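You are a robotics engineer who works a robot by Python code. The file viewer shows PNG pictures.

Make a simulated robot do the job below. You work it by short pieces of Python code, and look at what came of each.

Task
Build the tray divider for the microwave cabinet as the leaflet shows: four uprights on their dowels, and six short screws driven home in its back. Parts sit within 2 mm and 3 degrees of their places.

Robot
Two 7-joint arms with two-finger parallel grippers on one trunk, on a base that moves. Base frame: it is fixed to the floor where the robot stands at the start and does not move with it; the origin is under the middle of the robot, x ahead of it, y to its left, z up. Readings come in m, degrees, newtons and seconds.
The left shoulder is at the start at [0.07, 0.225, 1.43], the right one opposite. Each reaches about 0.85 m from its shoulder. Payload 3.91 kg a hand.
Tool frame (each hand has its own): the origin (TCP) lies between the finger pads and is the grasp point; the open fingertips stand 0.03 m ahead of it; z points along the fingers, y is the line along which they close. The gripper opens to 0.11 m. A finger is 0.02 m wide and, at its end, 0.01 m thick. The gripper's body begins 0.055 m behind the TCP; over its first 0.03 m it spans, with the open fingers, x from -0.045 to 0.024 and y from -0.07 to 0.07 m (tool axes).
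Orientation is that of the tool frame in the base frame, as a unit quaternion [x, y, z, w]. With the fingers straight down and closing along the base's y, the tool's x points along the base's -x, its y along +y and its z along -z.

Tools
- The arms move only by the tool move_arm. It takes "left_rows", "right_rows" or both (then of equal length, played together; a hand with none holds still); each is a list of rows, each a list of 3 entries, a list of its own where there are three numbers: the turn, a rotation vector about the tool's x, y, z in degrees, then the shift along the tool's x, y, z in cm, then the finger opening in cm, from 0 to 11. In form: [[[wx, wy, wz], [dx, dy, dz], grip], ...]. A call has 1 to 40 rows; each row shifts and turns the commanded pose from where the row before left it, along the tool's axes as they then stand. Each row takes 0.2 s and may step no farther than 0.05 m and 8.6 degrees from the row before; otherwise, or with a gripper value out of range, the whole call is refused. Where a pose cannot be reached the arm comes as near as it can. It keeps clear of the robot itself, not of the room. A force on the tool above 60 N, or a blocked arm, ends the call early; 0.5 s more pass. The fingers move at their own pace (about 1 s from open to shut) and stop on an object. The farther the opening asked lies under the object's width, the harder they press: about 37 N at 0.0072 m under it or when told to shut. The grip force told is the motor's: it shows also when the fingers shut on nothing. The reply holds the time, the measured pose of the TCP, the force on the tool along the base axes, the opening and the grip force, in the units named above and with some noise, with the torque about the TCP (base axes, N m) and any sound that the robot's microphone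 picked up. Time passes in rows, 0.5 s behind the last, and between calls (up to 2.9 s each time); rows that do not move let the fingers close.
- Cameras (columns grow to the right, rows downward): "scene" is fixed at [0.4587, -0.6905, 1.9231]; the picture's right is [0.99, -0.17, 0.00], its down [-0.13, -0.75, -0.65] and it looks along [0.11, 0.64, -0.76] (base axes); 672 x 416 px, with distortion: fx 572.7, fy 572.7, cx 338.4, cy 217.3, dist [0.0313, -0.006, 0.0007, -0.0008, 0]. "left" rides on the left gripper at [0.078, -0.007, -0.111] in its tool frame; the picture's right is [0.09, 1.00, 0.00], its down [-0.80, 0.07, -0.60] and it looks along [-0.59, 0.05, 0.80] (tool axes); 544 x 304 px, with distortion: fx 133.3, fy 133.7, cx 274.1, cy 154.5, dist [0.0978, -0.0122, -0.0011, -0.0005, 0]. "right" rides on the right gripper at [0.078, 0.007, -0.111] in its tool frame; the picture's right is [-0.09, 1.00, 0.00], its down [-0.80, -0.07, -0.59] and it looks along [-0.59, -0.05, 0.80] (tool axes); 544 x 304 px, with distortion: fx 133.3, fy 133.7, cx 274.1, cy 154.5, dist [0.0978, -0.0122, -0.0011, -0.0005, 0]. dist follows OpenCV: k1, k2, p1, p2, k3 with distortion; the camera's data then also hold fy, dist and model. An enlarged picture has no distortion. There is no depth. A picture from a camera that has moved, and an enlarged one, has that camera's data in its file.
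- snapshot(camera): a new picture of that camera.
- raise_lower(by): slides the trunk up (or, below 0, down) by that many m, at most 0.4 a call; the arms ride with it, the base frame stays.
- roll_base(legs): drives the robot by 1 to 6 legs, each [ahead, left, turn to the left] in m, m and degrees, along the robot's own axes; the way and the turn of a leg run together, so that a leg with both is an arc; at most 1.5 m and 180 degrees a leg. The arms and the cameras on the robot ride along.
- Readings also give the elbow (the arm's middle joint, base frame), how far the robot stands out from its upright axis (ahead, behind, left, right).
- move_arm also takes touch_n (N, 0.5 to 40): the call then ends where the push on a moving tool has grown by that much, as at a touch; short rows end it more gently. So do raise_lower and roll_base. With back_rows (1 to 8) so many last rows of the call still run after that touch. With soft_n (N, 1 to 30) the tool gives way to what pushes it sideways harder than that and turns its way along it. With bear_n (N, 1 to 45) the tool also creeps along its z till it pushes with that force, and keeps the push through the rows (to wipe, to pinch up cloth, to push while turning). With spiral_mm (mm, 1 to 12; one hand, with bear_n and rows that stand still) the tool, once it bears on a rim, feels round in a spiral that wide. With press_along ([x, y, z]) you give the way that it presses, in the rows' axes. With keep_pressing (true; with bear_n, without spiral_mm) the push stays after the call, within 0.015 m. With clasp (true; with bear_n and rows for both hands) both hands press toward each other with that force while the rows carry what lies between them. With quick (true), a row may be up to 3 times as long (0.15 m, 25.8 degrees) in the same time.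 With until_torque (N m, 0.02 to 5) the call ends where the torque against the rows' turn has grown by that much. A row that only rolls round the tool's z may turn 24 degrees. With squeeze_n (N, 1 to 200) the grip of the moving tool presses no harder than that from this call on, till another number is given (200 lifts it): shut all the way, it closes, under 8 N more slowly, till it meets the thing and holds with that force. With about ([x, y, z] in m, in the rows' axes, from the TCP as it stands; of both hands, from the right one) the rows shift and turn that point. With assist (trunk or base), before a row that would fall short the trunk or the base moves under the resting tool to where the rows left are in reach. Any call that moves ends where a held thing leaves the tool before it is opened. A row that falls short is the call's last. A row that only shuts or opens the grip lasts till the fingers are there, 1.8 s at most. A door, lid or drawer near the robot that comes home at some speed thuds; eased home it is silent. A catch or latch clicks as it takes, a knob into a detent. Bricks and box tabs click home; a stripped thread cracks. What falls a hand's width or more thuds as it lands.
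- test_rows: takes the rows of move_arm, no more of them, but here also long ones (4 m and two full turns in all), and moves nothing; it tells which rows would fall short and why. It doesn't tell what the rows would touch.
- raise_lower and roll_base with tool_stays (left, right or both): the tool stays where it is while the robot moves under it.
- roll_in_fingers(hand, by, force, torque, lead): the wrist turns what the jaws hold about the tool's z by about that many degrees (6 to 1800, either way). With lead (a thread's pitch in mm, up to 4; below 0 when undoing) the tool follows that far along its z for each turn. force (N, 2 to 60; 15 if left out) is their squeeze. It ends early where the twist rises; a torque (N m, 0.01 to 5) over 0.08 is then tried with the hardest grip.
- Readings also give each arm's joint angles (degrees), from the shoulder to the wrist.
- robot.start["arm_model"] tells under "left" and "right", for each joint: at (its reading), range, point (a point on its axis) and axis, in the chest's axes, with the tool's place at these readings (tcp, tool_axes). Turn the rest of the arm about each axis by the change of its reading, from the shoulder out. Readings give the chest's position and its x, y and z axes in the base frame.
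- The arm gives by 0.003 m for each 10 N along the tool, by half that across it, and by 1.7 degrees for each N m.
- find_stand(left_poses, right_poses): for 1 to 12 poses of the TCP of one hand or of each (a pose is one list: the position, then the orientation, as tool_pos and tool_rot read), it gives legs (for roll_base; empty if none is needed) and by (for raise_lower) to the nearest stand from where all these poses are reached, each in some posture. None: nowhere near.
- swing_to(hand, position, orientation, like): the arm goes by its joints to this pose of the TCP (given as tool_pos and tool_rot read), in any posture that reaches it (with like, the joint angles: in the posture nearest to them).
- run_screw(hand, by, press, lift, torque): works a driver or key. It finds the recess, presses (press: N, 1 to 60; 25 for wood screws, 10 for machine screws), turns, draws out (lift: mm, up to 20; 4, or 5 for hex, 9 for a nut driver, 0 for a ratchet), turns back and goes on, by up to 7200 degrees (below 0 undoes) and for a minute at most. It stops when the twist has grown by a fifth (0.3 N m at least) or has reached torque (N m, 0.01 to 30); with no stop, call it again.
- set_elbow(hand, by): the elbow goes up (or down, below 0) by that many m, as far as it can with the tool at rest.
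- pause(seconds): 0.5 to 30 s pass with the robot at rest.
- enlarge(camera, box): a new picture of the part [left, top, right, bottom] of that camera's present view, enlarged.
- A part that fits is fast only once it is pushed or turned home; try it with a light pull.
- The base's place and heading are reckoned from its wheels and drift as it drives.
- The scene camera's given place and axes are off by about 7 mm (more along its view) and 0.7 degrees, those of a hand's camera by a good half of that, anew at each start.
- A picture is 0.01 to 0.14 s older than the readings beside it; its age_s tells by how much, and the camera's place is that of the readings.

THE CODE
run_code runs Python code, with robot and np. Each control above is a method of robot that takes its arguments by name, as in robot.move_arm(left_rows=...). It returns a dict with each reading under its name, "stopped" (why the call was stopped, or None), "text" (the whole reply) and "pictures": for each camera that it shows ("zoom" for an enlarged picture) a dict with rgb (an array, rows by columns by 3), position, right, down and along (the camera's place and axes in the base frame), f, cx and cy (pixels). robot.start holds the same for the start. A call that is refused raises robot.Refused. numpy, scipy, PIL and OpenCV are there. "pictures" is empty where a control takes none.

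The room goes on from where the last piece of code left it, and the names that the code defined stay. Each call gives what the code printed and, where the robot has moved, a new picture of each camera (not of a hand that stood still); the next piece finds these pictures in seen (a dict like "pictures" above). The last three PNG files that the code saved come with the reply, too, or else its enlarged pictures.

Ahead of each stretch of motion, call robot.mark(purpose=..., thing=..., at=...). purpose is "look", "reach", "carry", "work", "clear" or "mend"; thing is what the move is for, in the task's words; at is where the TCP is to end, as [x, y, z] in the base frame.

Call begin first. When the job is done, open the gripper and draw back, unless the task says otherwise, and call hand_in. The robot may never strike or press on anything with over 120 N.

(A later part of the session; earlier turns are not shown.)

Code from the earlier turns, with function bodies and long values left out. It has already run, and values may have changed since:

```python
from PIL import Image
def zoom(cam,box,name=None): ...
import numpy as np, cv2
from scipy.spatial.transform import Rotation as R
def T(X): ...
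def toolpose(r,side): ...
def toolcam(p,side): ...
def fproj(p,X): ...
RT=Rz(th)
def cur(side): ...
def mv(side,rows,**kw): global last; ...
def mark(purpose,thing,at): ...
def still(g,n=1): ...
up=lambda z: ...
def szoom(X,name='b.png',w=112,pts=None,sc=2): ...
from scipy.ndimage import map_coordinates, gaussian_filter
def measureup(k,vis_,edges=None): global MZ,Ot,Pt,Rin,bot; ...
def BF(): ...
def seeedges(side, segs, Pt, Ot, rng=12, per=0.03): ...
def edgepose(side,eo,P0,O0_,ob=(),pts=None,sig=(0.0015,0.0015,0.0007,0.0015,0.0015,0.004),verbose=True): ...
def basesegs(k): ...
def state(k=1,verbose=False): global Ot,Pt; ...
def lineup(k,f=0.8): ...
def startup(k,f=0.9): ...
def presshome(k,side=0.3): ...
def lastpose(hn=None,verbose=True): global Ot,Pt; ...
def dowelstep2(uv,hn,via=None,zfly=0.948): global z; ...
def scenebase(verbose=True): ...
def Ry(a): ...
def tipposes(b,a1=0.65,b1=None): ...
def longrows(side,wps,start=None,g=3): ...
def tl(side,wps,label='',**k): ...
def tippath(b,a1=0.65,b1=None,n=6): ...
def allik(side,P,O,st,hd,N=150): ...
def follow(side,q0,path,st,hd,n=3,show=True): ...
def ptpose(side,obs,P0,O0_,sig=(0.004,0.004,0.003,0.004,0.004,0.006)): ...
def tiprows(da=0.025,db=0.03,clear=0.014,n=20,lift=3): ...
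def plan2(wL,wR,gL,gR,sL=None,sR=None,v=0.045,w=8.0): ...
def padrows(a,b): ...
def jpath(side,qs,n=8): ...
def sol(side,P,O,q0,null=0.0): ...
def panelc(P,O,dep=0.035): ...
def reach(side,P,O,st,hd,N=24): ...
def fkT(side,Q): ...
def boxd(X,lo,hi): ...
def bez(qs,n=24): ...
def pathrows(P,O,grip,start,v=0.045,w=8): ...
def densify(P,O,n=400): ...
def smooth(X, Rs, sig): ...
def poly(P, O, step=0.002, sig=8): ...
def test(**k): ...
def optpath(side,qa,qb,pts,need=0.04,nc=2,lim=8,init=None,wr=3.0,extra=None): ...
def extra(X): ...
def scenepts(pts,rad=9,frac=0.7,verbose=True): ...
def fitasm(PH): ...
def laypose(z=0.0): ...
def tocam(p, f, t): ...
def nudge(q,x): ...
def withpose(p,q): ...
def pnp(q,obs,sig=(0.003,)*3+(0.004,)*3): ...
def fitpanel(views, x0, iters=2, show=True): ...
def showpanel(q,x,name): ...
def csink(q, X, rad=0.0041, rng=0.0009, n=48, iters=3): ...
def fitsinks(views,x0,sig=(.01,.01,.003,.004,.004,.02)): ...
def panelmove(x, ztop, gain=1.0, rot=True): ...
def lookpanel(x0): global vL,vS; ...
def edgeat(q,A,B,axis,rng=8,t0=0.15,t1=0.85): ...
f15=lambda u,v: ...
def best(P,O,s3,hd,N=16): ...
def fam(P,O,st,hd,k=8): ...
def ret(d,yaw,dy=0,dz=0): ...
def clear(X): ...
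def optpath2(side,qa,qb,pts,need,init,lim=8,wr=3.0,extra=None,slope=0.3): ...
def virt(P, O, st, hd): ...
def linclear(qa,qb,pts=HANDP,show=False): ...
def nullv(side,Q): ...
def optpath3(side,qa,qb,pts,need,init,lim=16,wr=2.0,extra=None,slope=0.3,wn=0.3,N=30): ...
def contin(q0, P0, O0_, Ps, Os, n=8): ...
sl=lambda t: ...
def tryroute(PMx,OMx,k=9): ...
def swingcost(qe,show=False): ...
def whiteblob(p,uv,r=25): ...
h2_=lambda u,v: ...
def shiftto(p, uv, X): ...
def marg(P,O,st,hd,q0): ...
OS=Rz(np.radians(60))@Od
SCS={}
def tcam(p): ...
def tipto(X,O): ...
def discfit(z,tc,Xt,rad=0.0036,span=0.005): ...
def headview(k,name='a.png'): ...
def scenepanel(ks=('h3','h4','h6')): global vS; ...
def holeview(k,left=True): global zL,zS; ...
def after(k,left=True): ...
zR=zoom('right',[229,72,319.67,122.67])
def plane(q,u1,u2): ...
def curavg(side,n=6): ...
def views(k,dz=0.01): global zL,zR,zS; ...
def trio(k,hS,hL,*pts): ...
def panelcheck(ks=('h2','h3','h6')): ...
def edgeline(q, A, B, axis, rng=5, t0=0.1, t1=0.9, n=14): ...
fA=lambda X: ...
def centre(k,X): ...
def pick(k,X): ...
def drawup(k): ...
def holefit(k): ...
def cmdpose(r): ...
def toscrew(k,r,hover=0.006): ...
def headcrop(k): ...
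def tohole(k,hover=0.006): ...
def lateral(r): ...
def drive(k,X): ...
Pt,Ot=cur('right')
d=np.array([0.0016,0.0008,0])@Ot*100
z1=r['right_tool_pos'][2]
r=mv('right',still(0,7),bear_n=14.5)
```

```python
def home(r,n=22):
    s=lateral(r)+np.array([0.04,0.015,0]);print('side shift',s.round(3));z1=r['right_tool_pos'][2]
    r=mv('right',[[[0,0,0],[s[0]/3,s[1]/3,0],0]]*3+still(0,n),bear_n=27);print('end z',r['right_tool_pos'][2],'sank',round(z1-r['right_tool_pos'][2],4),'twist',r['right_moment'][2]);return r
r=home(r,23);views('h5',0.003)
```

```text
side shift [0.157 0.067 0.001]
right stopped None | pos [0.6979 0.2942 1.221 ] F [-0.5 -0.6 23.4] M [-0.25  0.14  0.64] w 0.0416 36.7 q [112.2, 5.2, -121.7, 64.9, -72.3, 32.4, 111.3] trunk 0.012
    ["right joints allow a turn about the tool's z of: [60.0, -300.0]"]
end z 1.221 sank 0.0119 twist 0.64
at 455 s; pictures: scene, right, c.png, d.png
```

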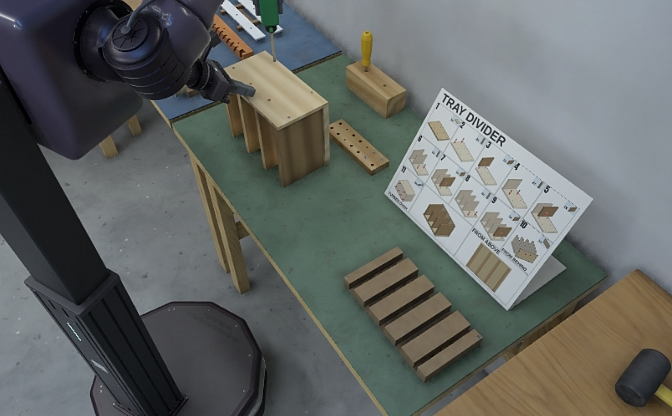

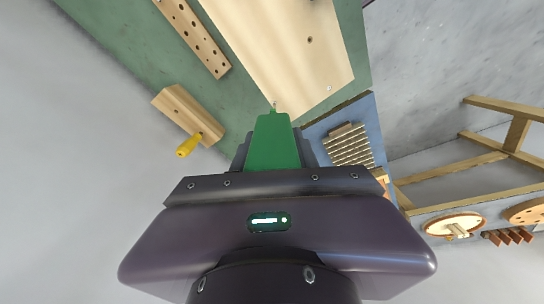

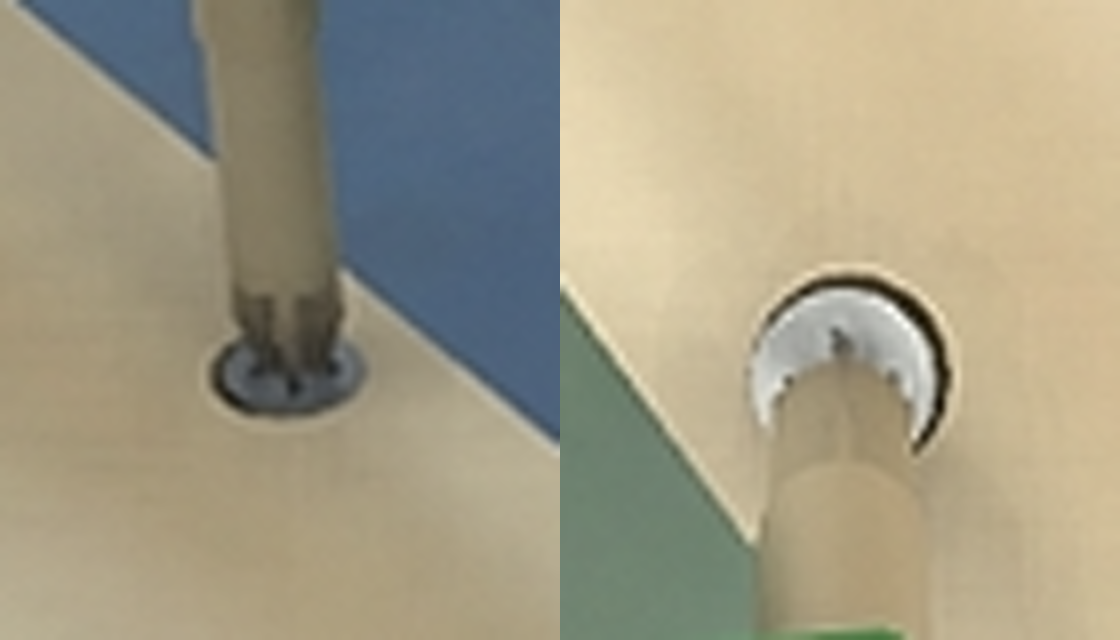

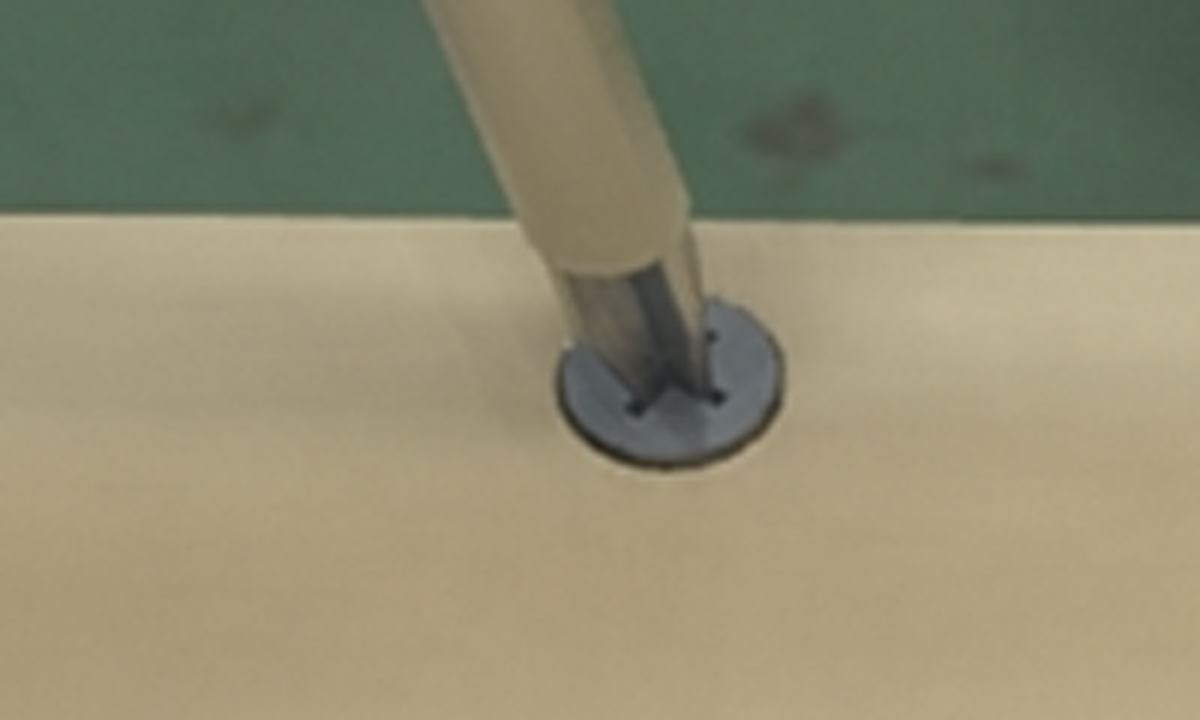

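```python
tc=toolcam(zR,'right');Xd,s=discfit(zR,tc,np.array([0.001,0,0.1658]),span=0.002);print('head in hand',(Xd*1000).round(2),s)
TIP=np.array([Xd[0],Xd[1],0.1693]);STIP=np.array([Xd[0]+0.0001,Xd[1],0.190])
OFFS=np.array([0.0,0.0015,0])
r=toscrew('sF5',r)
X,Pt,Ot=headview('sF5');p=szoom(SCS['sF5']+up(0.01),'b.png')
```

```text
head in hand [  1.6   0.4 165.8] 1.2296699
18 every row is in reach tip clearance 0.022 from left fingers 0.143
right stopped None | pos [0.8197 0.0234 1.0497] F [ 0.3  0.2 -3.3] M [-0.01  0.02 -0.02] w 0.0416 37.1 q [93.0, 36.5, -124.0, 59.6, -63.6, 17.9, 80.0] trunk 0.012
    ["right joints allow a turn about the tool's z of: [100.0, -260.0]"]
left F [-0.4  0.1 12.2]
sF5 head minus tip, mm [-4.33  0.35  4.34] score 0.52 expected [-7.1 -3.1  4.3]
at 459 s; pictures: scene, right, a.png, b.png
```

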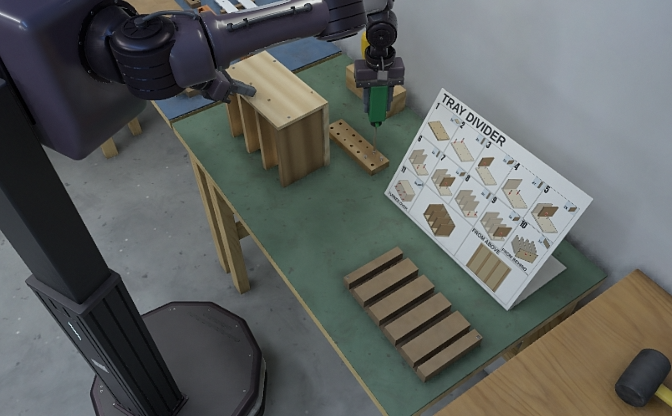

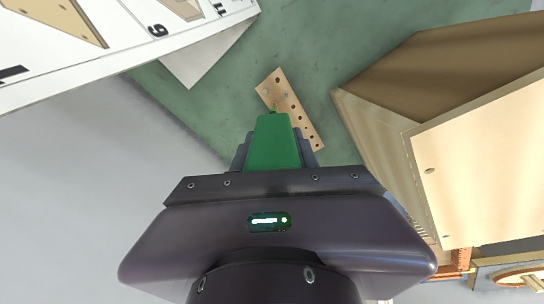

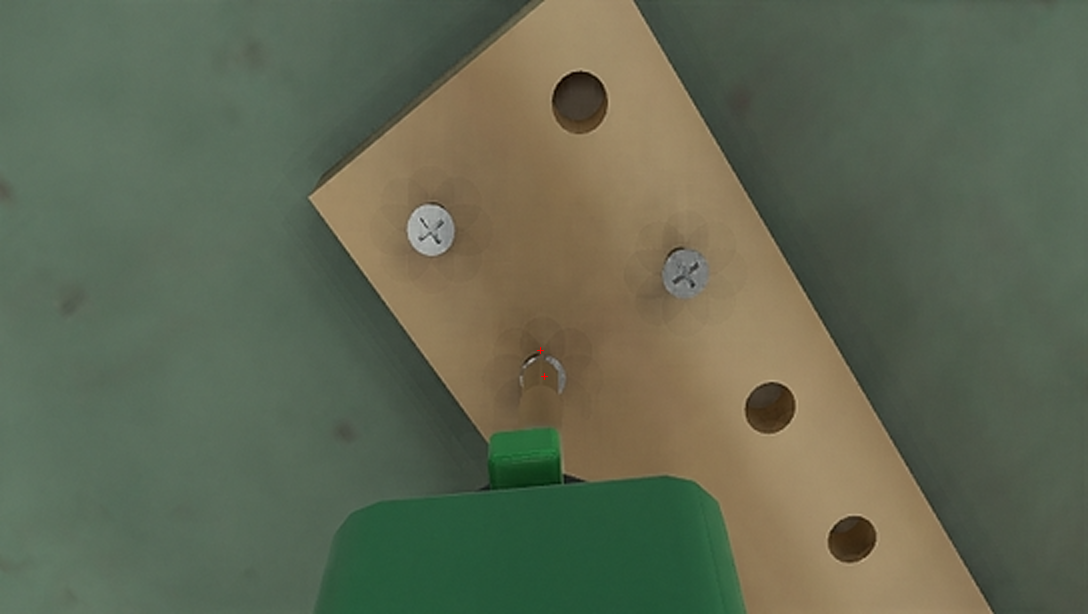

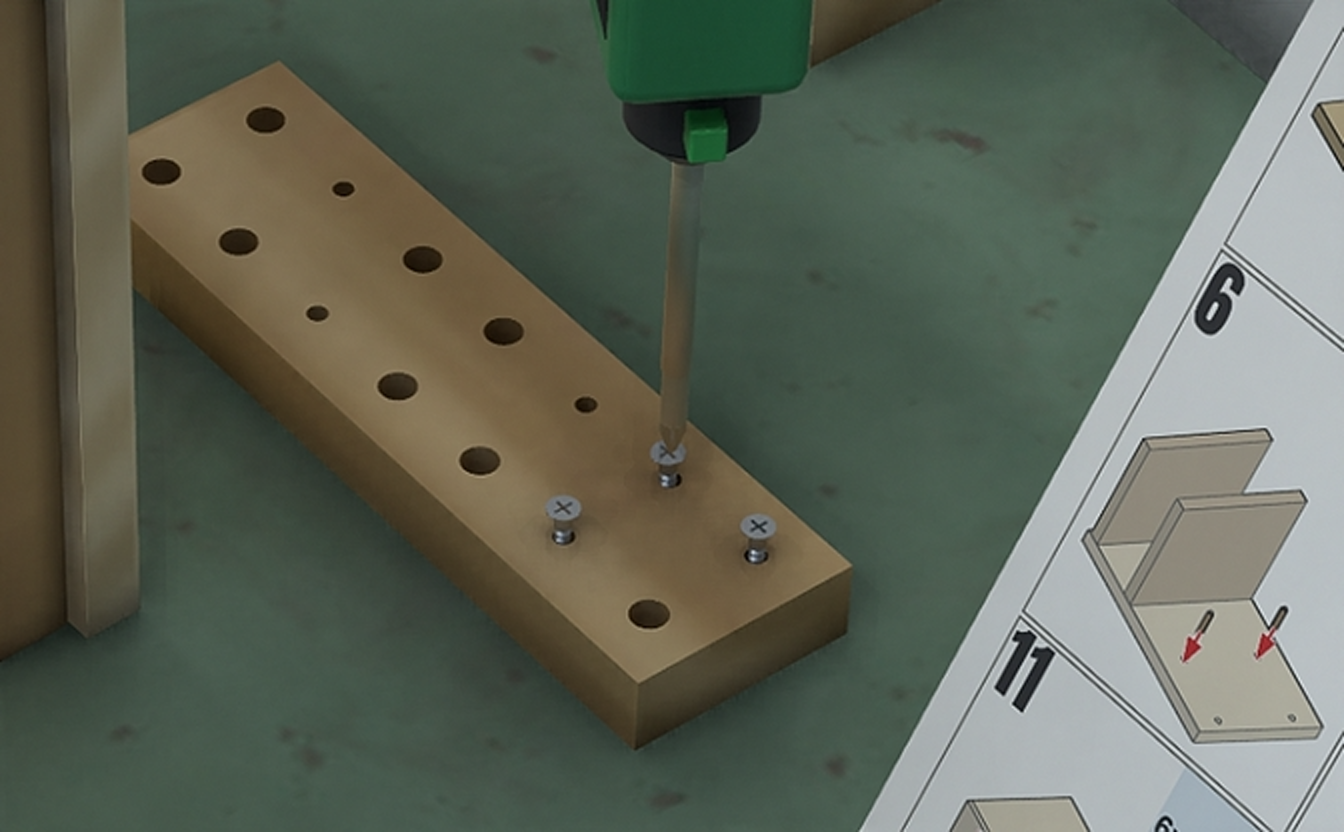

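```python
rv=np.degrees(R.from_matrix(Ot@OS.T).as_rotvec());rv2=np.degrees(R.from_matrix(RT.T@toolpose(r,'right')[1]@OS.T).as_rotvec());print(rv.round(2),rv2.round(2))
def recentre(k,X,Pt,Ot,g=0.92):
    d=(X-TIP)*g;d[2]=-max(0,0.005-(X-TIP)[2]);rv=np.degrees(R.from_matrix(Ot.T@OS).as_rotvec());rv=rv*(np.abs(rv)>0.35)
    r=mv('right',[[rv.round(3).tolist(),(d*100).round(4).tolist(),0]]+still(0,1),about=TIP.tolist());return headview(k)
X,Pt,Ot=recentre('sF5',X-np.array([0,0.0002,0]),Pt,Ot);print(np.degrees(R.from_matrix(Ot@OS.T).as_rotvec()).round(2))
```

```text
[-0.61  0.78  0.16] [-0.64  0.88  0.17]
right stopped None | pos [0.8186 0.024  1.0498] F [ 0.7  0.2 -3.8] M [-0.01 -0.02 -0.01] w 0.0416 36.8 q [93.3, 37.7, -123.4, 61.4, -62.8, 16.5, 80.8] trunk 0.012
    ["right joints allow a turn about the tool's z of: [100.0, -260.0]"]
sF5 head minus tip, mm [-0.61  0.26  5.61] score 1.52 expected [-1.  -3.7  5.6]
[-0.12 -0.16  0.23]
at 460 s; pictures: scene, a.png
```

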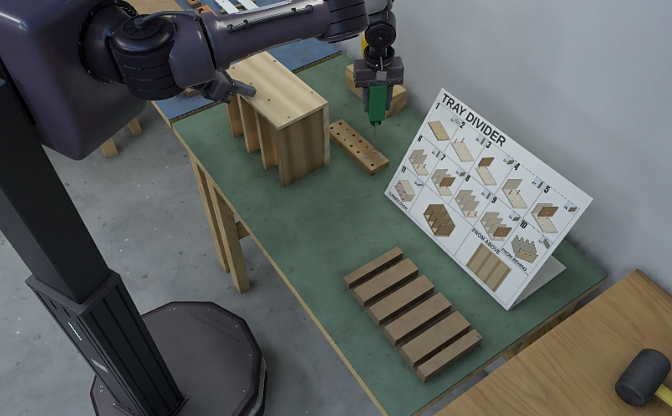

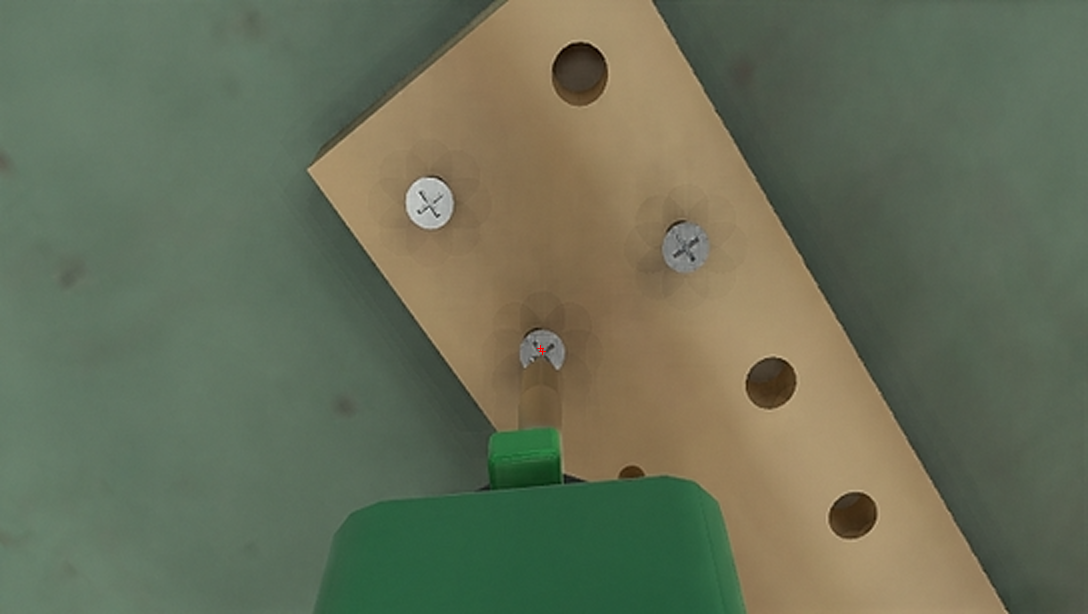

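```python
_cp=cmdpose
def cmdpose(r):
    Pc,Oc,P=_cp(r);return Pc,OS,P
r=pick('sF5',X);zseat=r['right_tool_pos'][2]
assert zseat<1.0455,zseat
r=drawup('sF5')
```

```text
right stopped None | pos [0.8187 0.0248 1.0437] F [0.5 1.2 1.8] M [0.07 0.01 0.03] w 0.0416 37.0 q [92.1, 37.0, -123.3, 60.3, -62.0, 16.5, 80.5] trunk 0.012
    ["right joints allow a turn about the tool's z of: [100.0, -260.0]"]
[-0.2  0.1  1.8]
right stopped None | pos [0.8171 0.0242 1.0689] F [-0.3  0.6 -3.5] M [ 0.    0.01 -0.01] w 0.0416 36.9 q [95.2, 38.6, -122.4, 62.9, -65.1, 16.2, 80.5] trunk 0.012
    ["right joints allow a turn about the tool's z of: [100.0, -260.0]"]
at 464 s; pictures: scene, right, c.png
```

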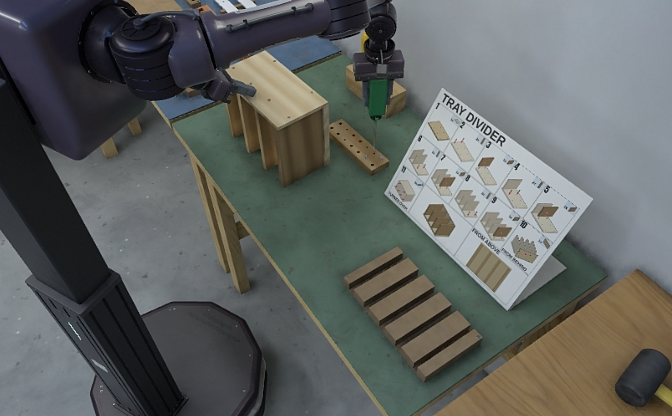

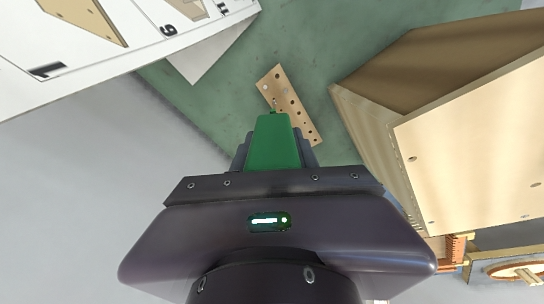

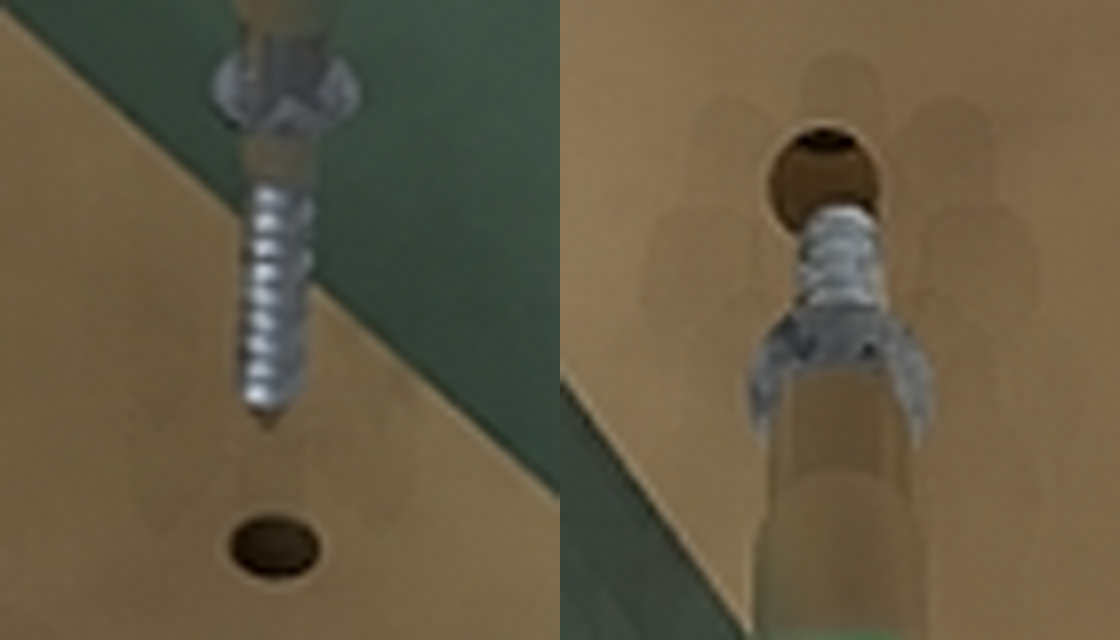

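```python
TIP=np.array([0.0007,0.0002,0.1693]);STIP=np.array([0.0007,0.0002,0.190]);OFFH=np.array([0.001,0.0005,0])
r=tohole('h2');X=holefit('h2');views('h2',0.012);print(np.degrees(R.from_matrix(cur('right')[1]@OS.T).as_rotvec()).round(2))
```

```text
18 every row is in reach tip clearance 0.026 from left fingers 0.045
right stopped None | pos [0.6042 0.2493 1.2509] F [-0.4 -0.1 -3.7] M [-0.   -0.03 -0.01] w 0.0416 36.8 q [124.1, 17.4, -118.3, 98.0, -68.4, 29.6, 132.4] trunk 0.012
    ["right joints allow a turn about the tool's z of: [40.0, -320.0]"]
left F [ 0.5  0.4 11.9]
h2 hole minus axis, mm [2.18 2.2  6.67] score 48.5 expected [1.9 1.3 6.7]
[ 0.24  0.1  -0.32]
at 468 s; pictures: scene, right, c.png, d.png
```

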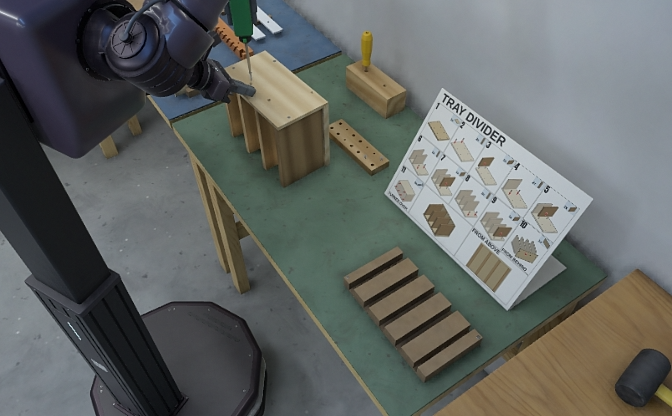

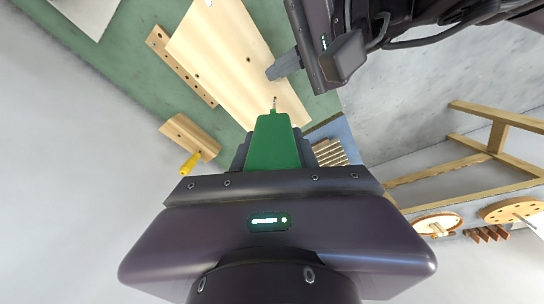

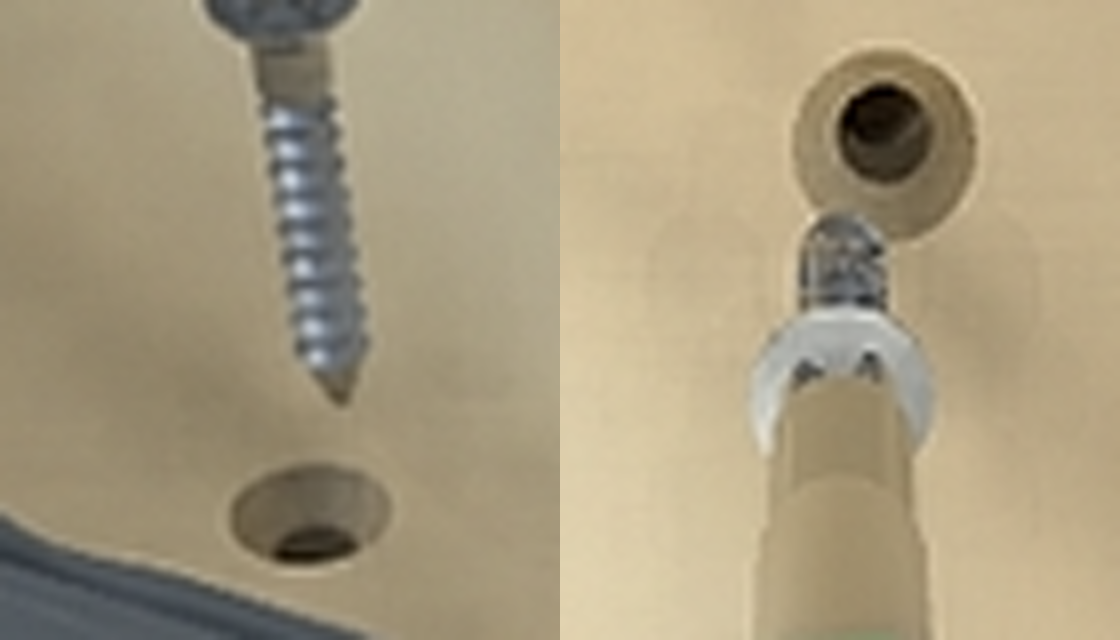

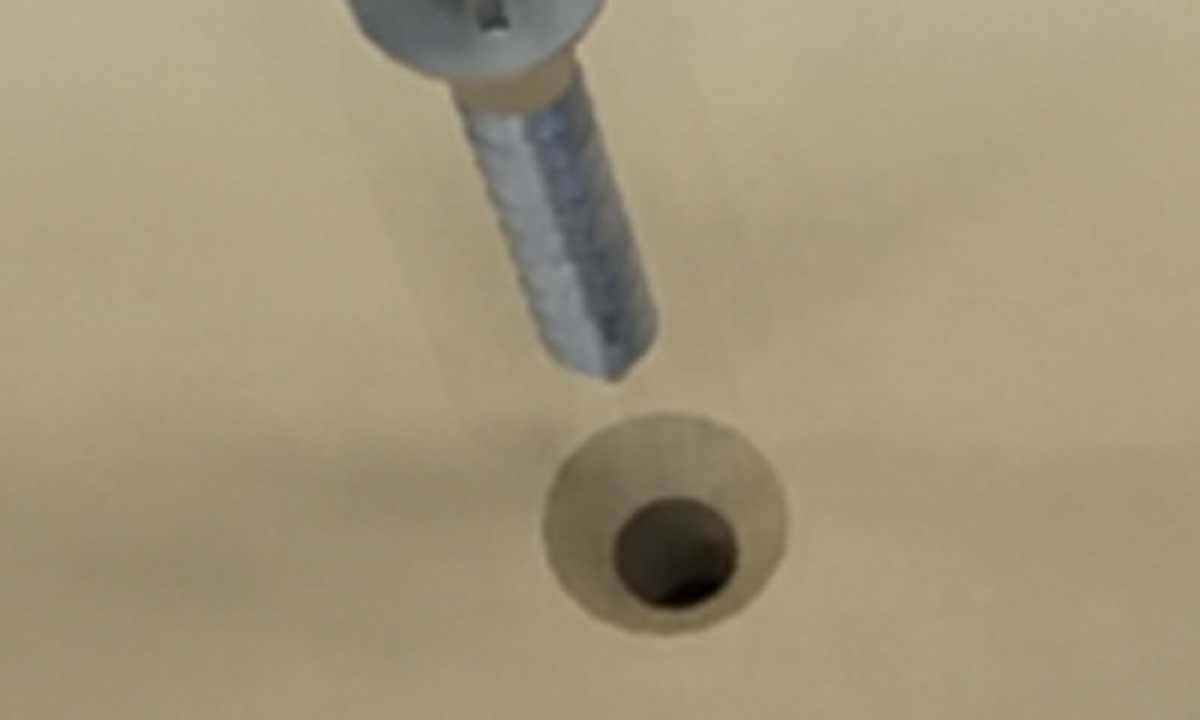

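```python
tp_,=trio('h2',(310,514),(666,524),((342,405),(612,380)));Pt,Ot=cur('right');print('hole minus point (tool)',(-tp_@Ot*1000).round(2))
BIAS=np.array([0.0004,0.0007,0])
def overhole(k,X):
    d=X-STIP-BIAS
    if np.linalg.norm(d[:2])>0.0008:
        mv('right',[[[0,0,0],[d[0]*95,d[1]*95,0],0]]+still(0,1));X=holefit(k)
    return X
def seatfit():
    # countersink centre minus the screw head's centre, screw standing with its point in the pilot
    z=zoom('right',[229,72,319.67,122.67]);tc=toolcam(z,'right');Xd,s=discfit(z,tc,np.array([0.0007,0.0002,0.1658]),span=0.002)
    im=gaussian_filter(z['rgb'].astype(np.float32).mean(2),0.7);an=np.linspace(-1.6,1.6,25);D_=np.c_[np.cos(an),np.sin(an),0*an]
    def sc(c):
        f=lambda r_:map_coordinates(im,fproj(tc,c+D_*r_).T[::-1],order=1)
        return np.clip(f(0.0046)-f(0.0037),-80,80).mean()
    X=Xd+up(0.0133)
    for st,n in ((0.0004,7),(0.0001,5)): X=max([X+np.array([i,j,0])*st for i in range(-n,n+1) for j in range(-n,n+1)],key=sc)
    print('head',(Xd*1000).round(1),round(s,2),'hole minus head',((X-Xd)*1000).round(2),round(sc(X),1));return X-Xd
def lower(k,X):
    d=X-STIP-BIAS;assert np.linalg.norm(d[:2])<0.0011,'not centred'
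    Pt,Ot=cur('right');mark('work','screw',Pt-up(d[2]+0.025))
    r=mv('right',[[[0,0,0],[d[0]*80,d[1]*80,0.45],0]]+still(0,8),bear_n=4);print('point in at',r['right_tool_pos'][2]);return r
X=overhole('h2',X);r=lower('h2',X);e=seatfit();views('h2',0.008)
```

```text
[3.19 1.22 4.57] [0.0001 0.0001]
hole minus point (tool) [2.67 2.12 4.57]
right stopped None | pos [0.602  0.2475 1.2514] F [-0.1 -1.3 -2.7] M [-0.03  0.04  0.02] w 0.0416 36.6 q [124.1, 17.6, -118.0, 98.7, -68.4, 29.4, 132.8] trunk 0.012
    ["right joints allow a turn about the tool's z of: [40.0, -320.0]"]
h2 hole minus axis, mm [0.09 0.73 6.85] score 51.3 expected [-1.6 -1.9  6.9]
right stopped None | pos [0.6015 0.2473 1.2349] F [0.4 0.1 1.1] M [ 0.   -0.02  0.03] w 0.0416 37.3 q [122.1, 17.6, -118.5, 98.8, -67.4, 27.4, 133.1] trunk 0.012
    ["right joints allow a turn about the tool's z of: [40.0, -320.0]"]
point in at 1.2349
head [  0.9   0.3 165.8] 1.07 hole minus head [ 0.4  0.4 13.3] 74.8
at 471 s; pictures: scene, right, c.png, d.png
```

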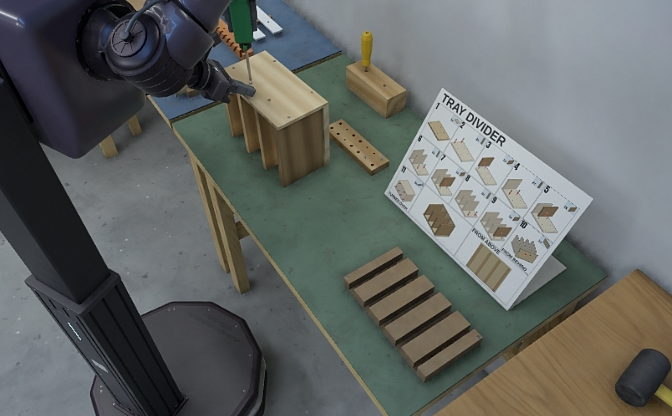

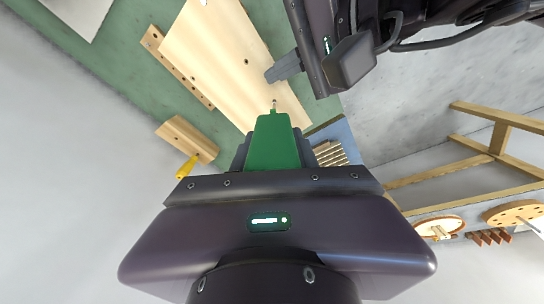

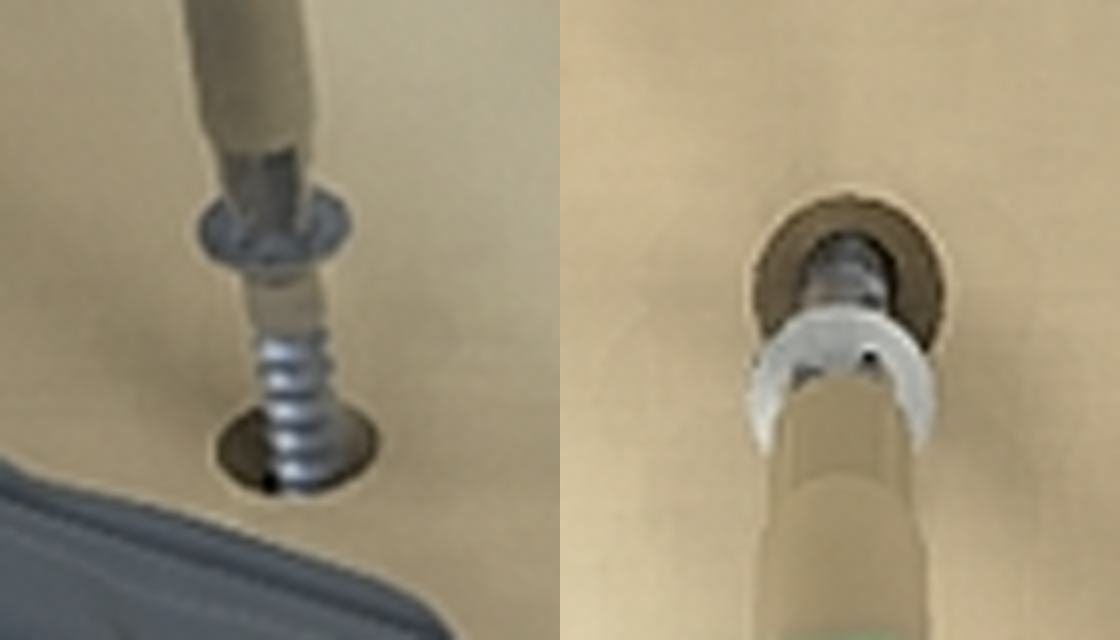

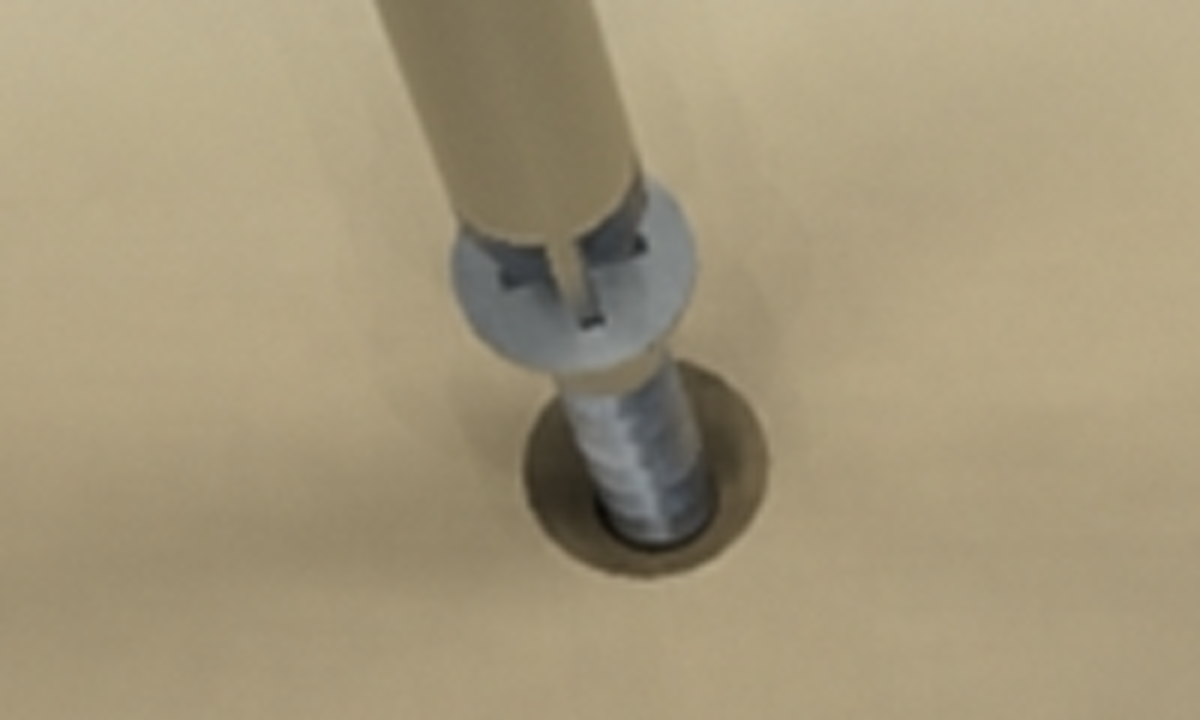

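```python
def start(r,e):
    d=e-np.array([0.0004,0.0008,0]);z1=r['right_tool_pos'][2]
    r=mv('right',[[[0,0,0],[d[0]*100,d[1]*100,0],0]]+still(0,7),bear_n=14.5);print('start: sank',round(z1-r['right_tool_pos'][2],4),'mean F',T(r['right_mean force']).round(1))
    M=T(r['right_moment']);ok=z1-r['right_tool_pos'][2]>0.0012 and M[2]>0.08 and np.hypot(M[0],M[1])<0.3
    return r,ok
r,ok=start(r,e)
if ok: r=home(r,22)
views('h2',0.003 if ok else 0.008)
```

```text
right stopped None | pos [0.6012 0.2489 1.2322] F [-1.  -1.6  9.7] M [-0.27  0.16  0.13] w 0.0416 37.3 q [121.6, 16.9, -118.8, 97.7, -67.5, 27.7, 132.3] trunk 0.012
    ["right joints allow a turn about the tool's z of: [40.0, -320.0]"]
start: sank 0.0027 mean F [-0.9 -1.2 10. ]
at 474 s; pictures: scene, right, c.png, d.png
```

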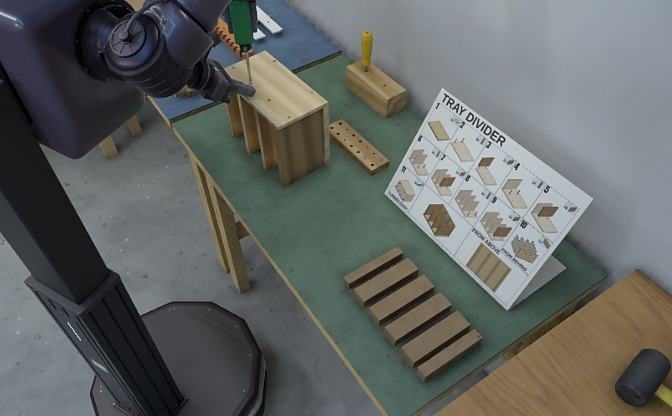

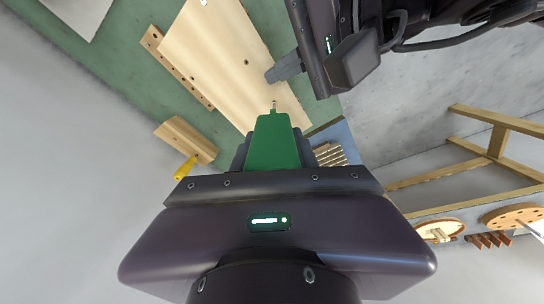

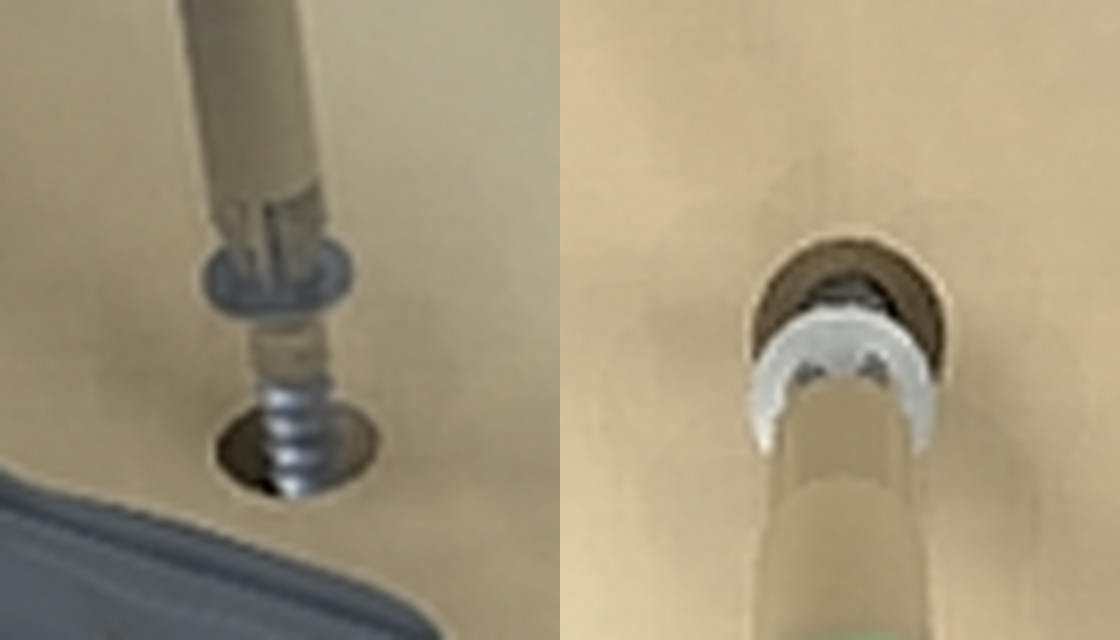

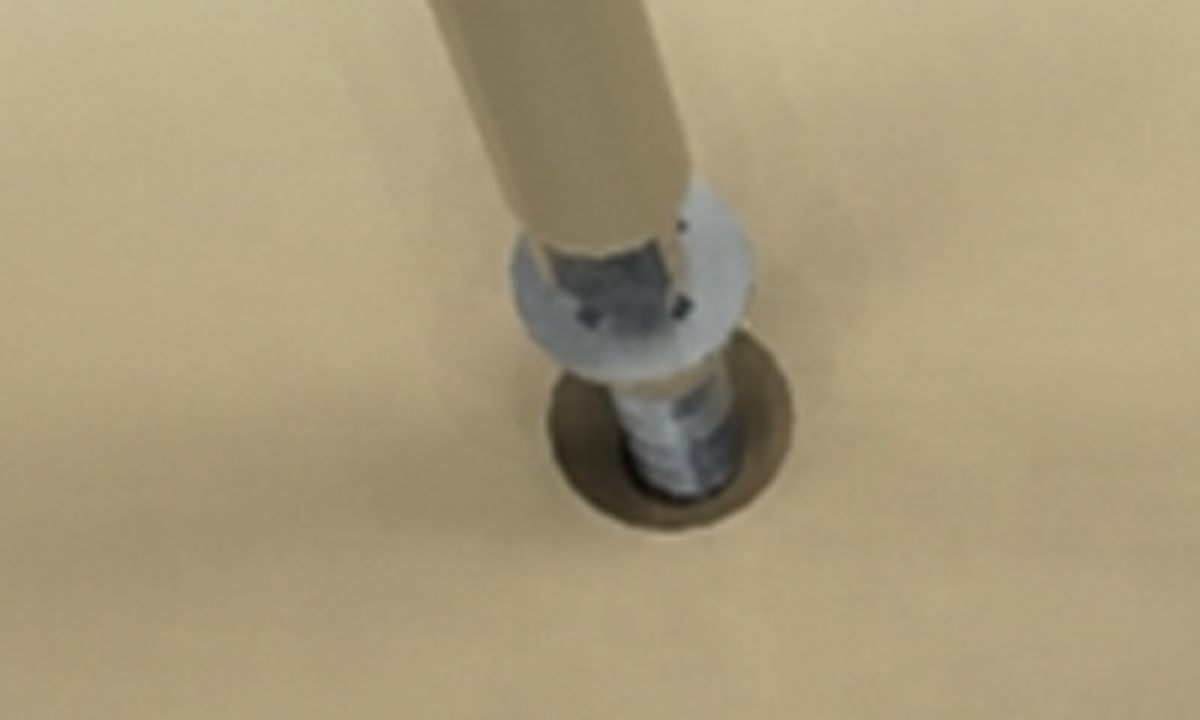

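```python
import inspect
r=home(r,22); views('h2',0.003)
```

```text
side shift [0.187 0.017 0.001]
right stopped None | pos [0.6011 0.2475 1.2228] F [-0.4 -2.3 24.9] M [-0.21  0.12  0.6 ] w 0.0416 36.9 q [120.2, 17.3, -119.0, 98.3, -66.7, 25.6, 131.7] trunk 0.012
    ["right joints allow a turn about the tool's z of: [40.0, -320.0]"]
end z 1.2228 sank 0.0094 twist 0.6
at 482 s; pictures: scene, right, c.png, d.png
```

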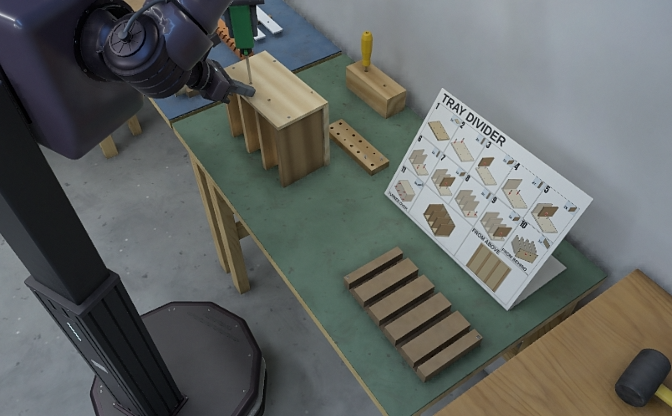

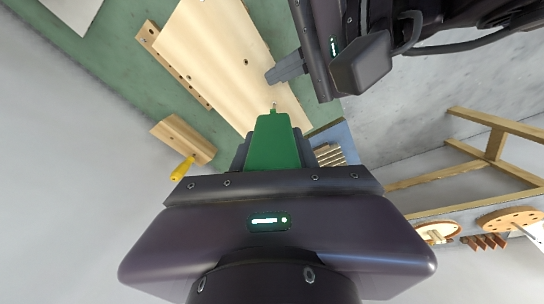

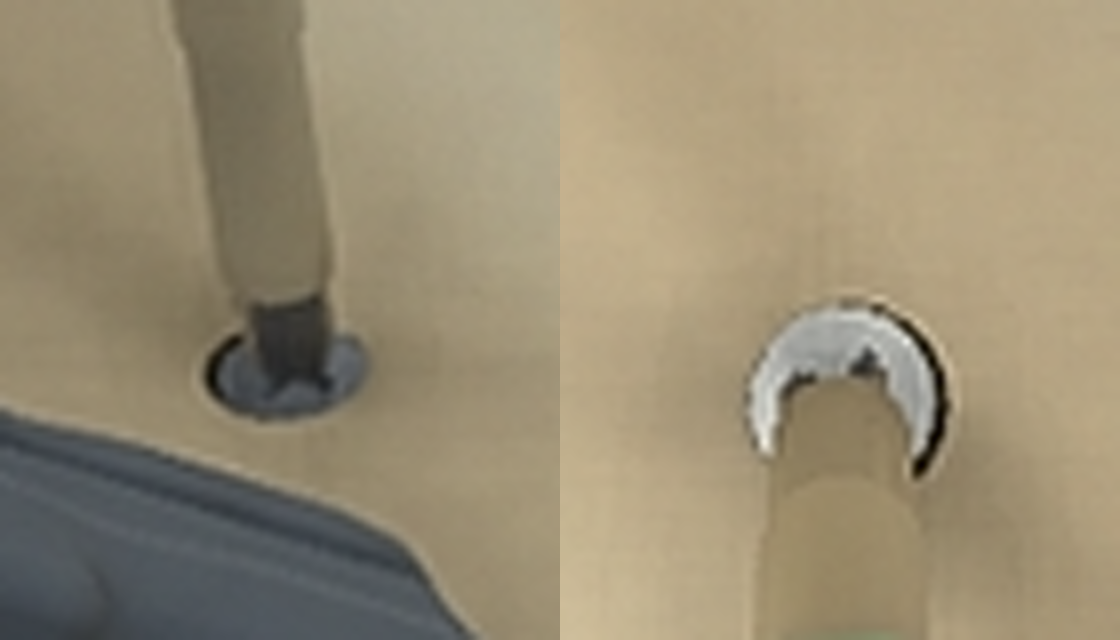

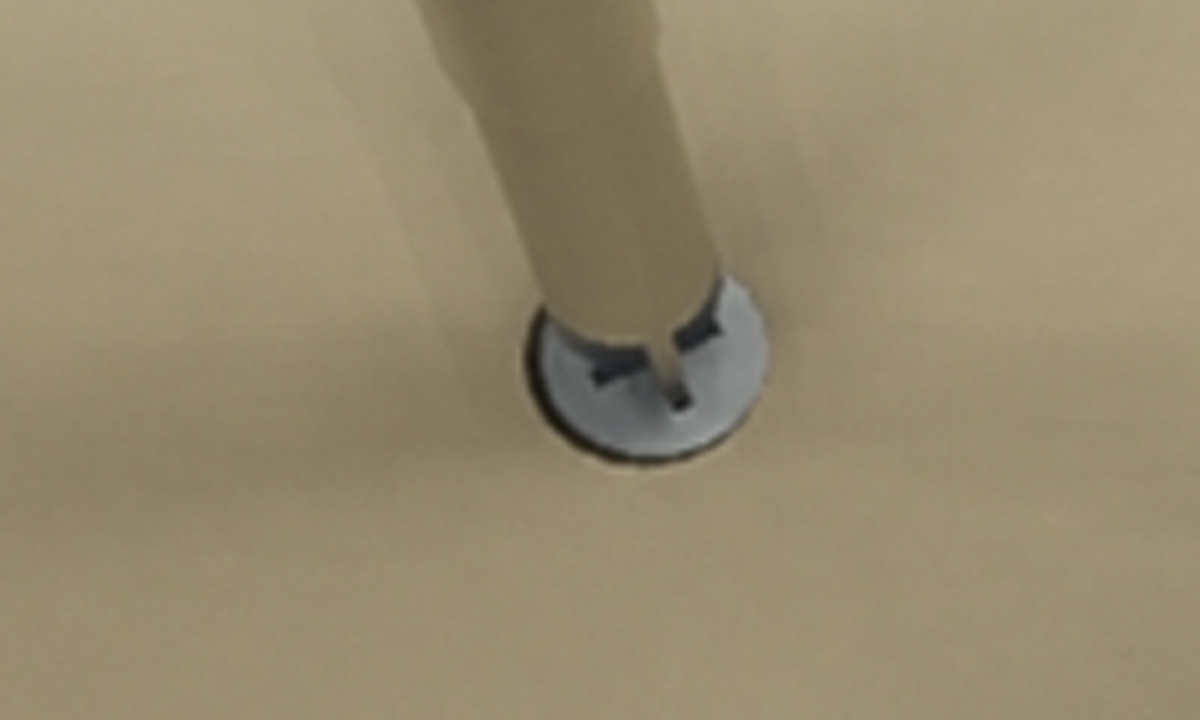

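```python
r2=robot.pause(seconds=0.5);print(r2['right_tool_pos'],r2['right_mean force'],r2['right_moment'],r2.get('sound'))
```

```text
[0.4385, 0.4801, 1.2228] [0.05, -1.23, 24.52] [-0.24, -0.03, 0.68] None
at 483 s; pictures: scene
```

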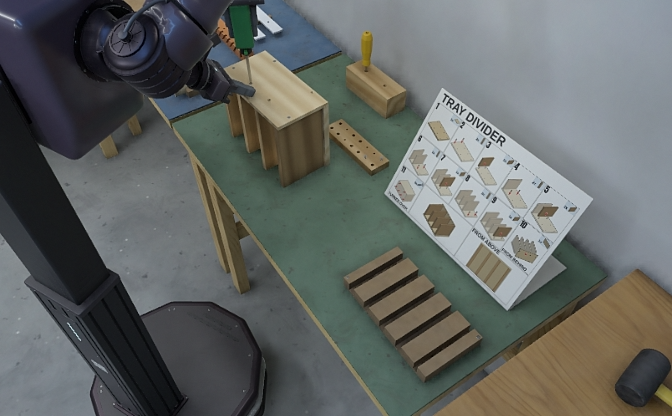

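```python
r=toscrew('sN5',r)
X,Pt,Ot=headview('sN5')
Image.fromarray(np.hstack([headcrop(k) for k in ('h2','h1','h5')])).save('d.png')
```

```text
19 every row is in reach tip clearance 0.023 from left fingers 0.042
right stopped None | pos [0.7939 0.0229 1.0487] F [ 0.3 -0.  -3.3] M [-0.01  0.    0.01] w 0.0416 37.4 q [94.7, 41.3, -124.1, 69.8, -61.5, 13.7, 84.8] trunk 0.012
    ["right joints allow a turn about the tool's z of: [100.0, -260.0]"]
left F [ 1.2 -1.5 12.9]
sN5 head minus tip, mm [1.48 3.65 3.79] score 1.55 expected [ 1.4 -1.5  3.8]
at 487 s; pictures: scene, right, a.png, e.png, d.png
```

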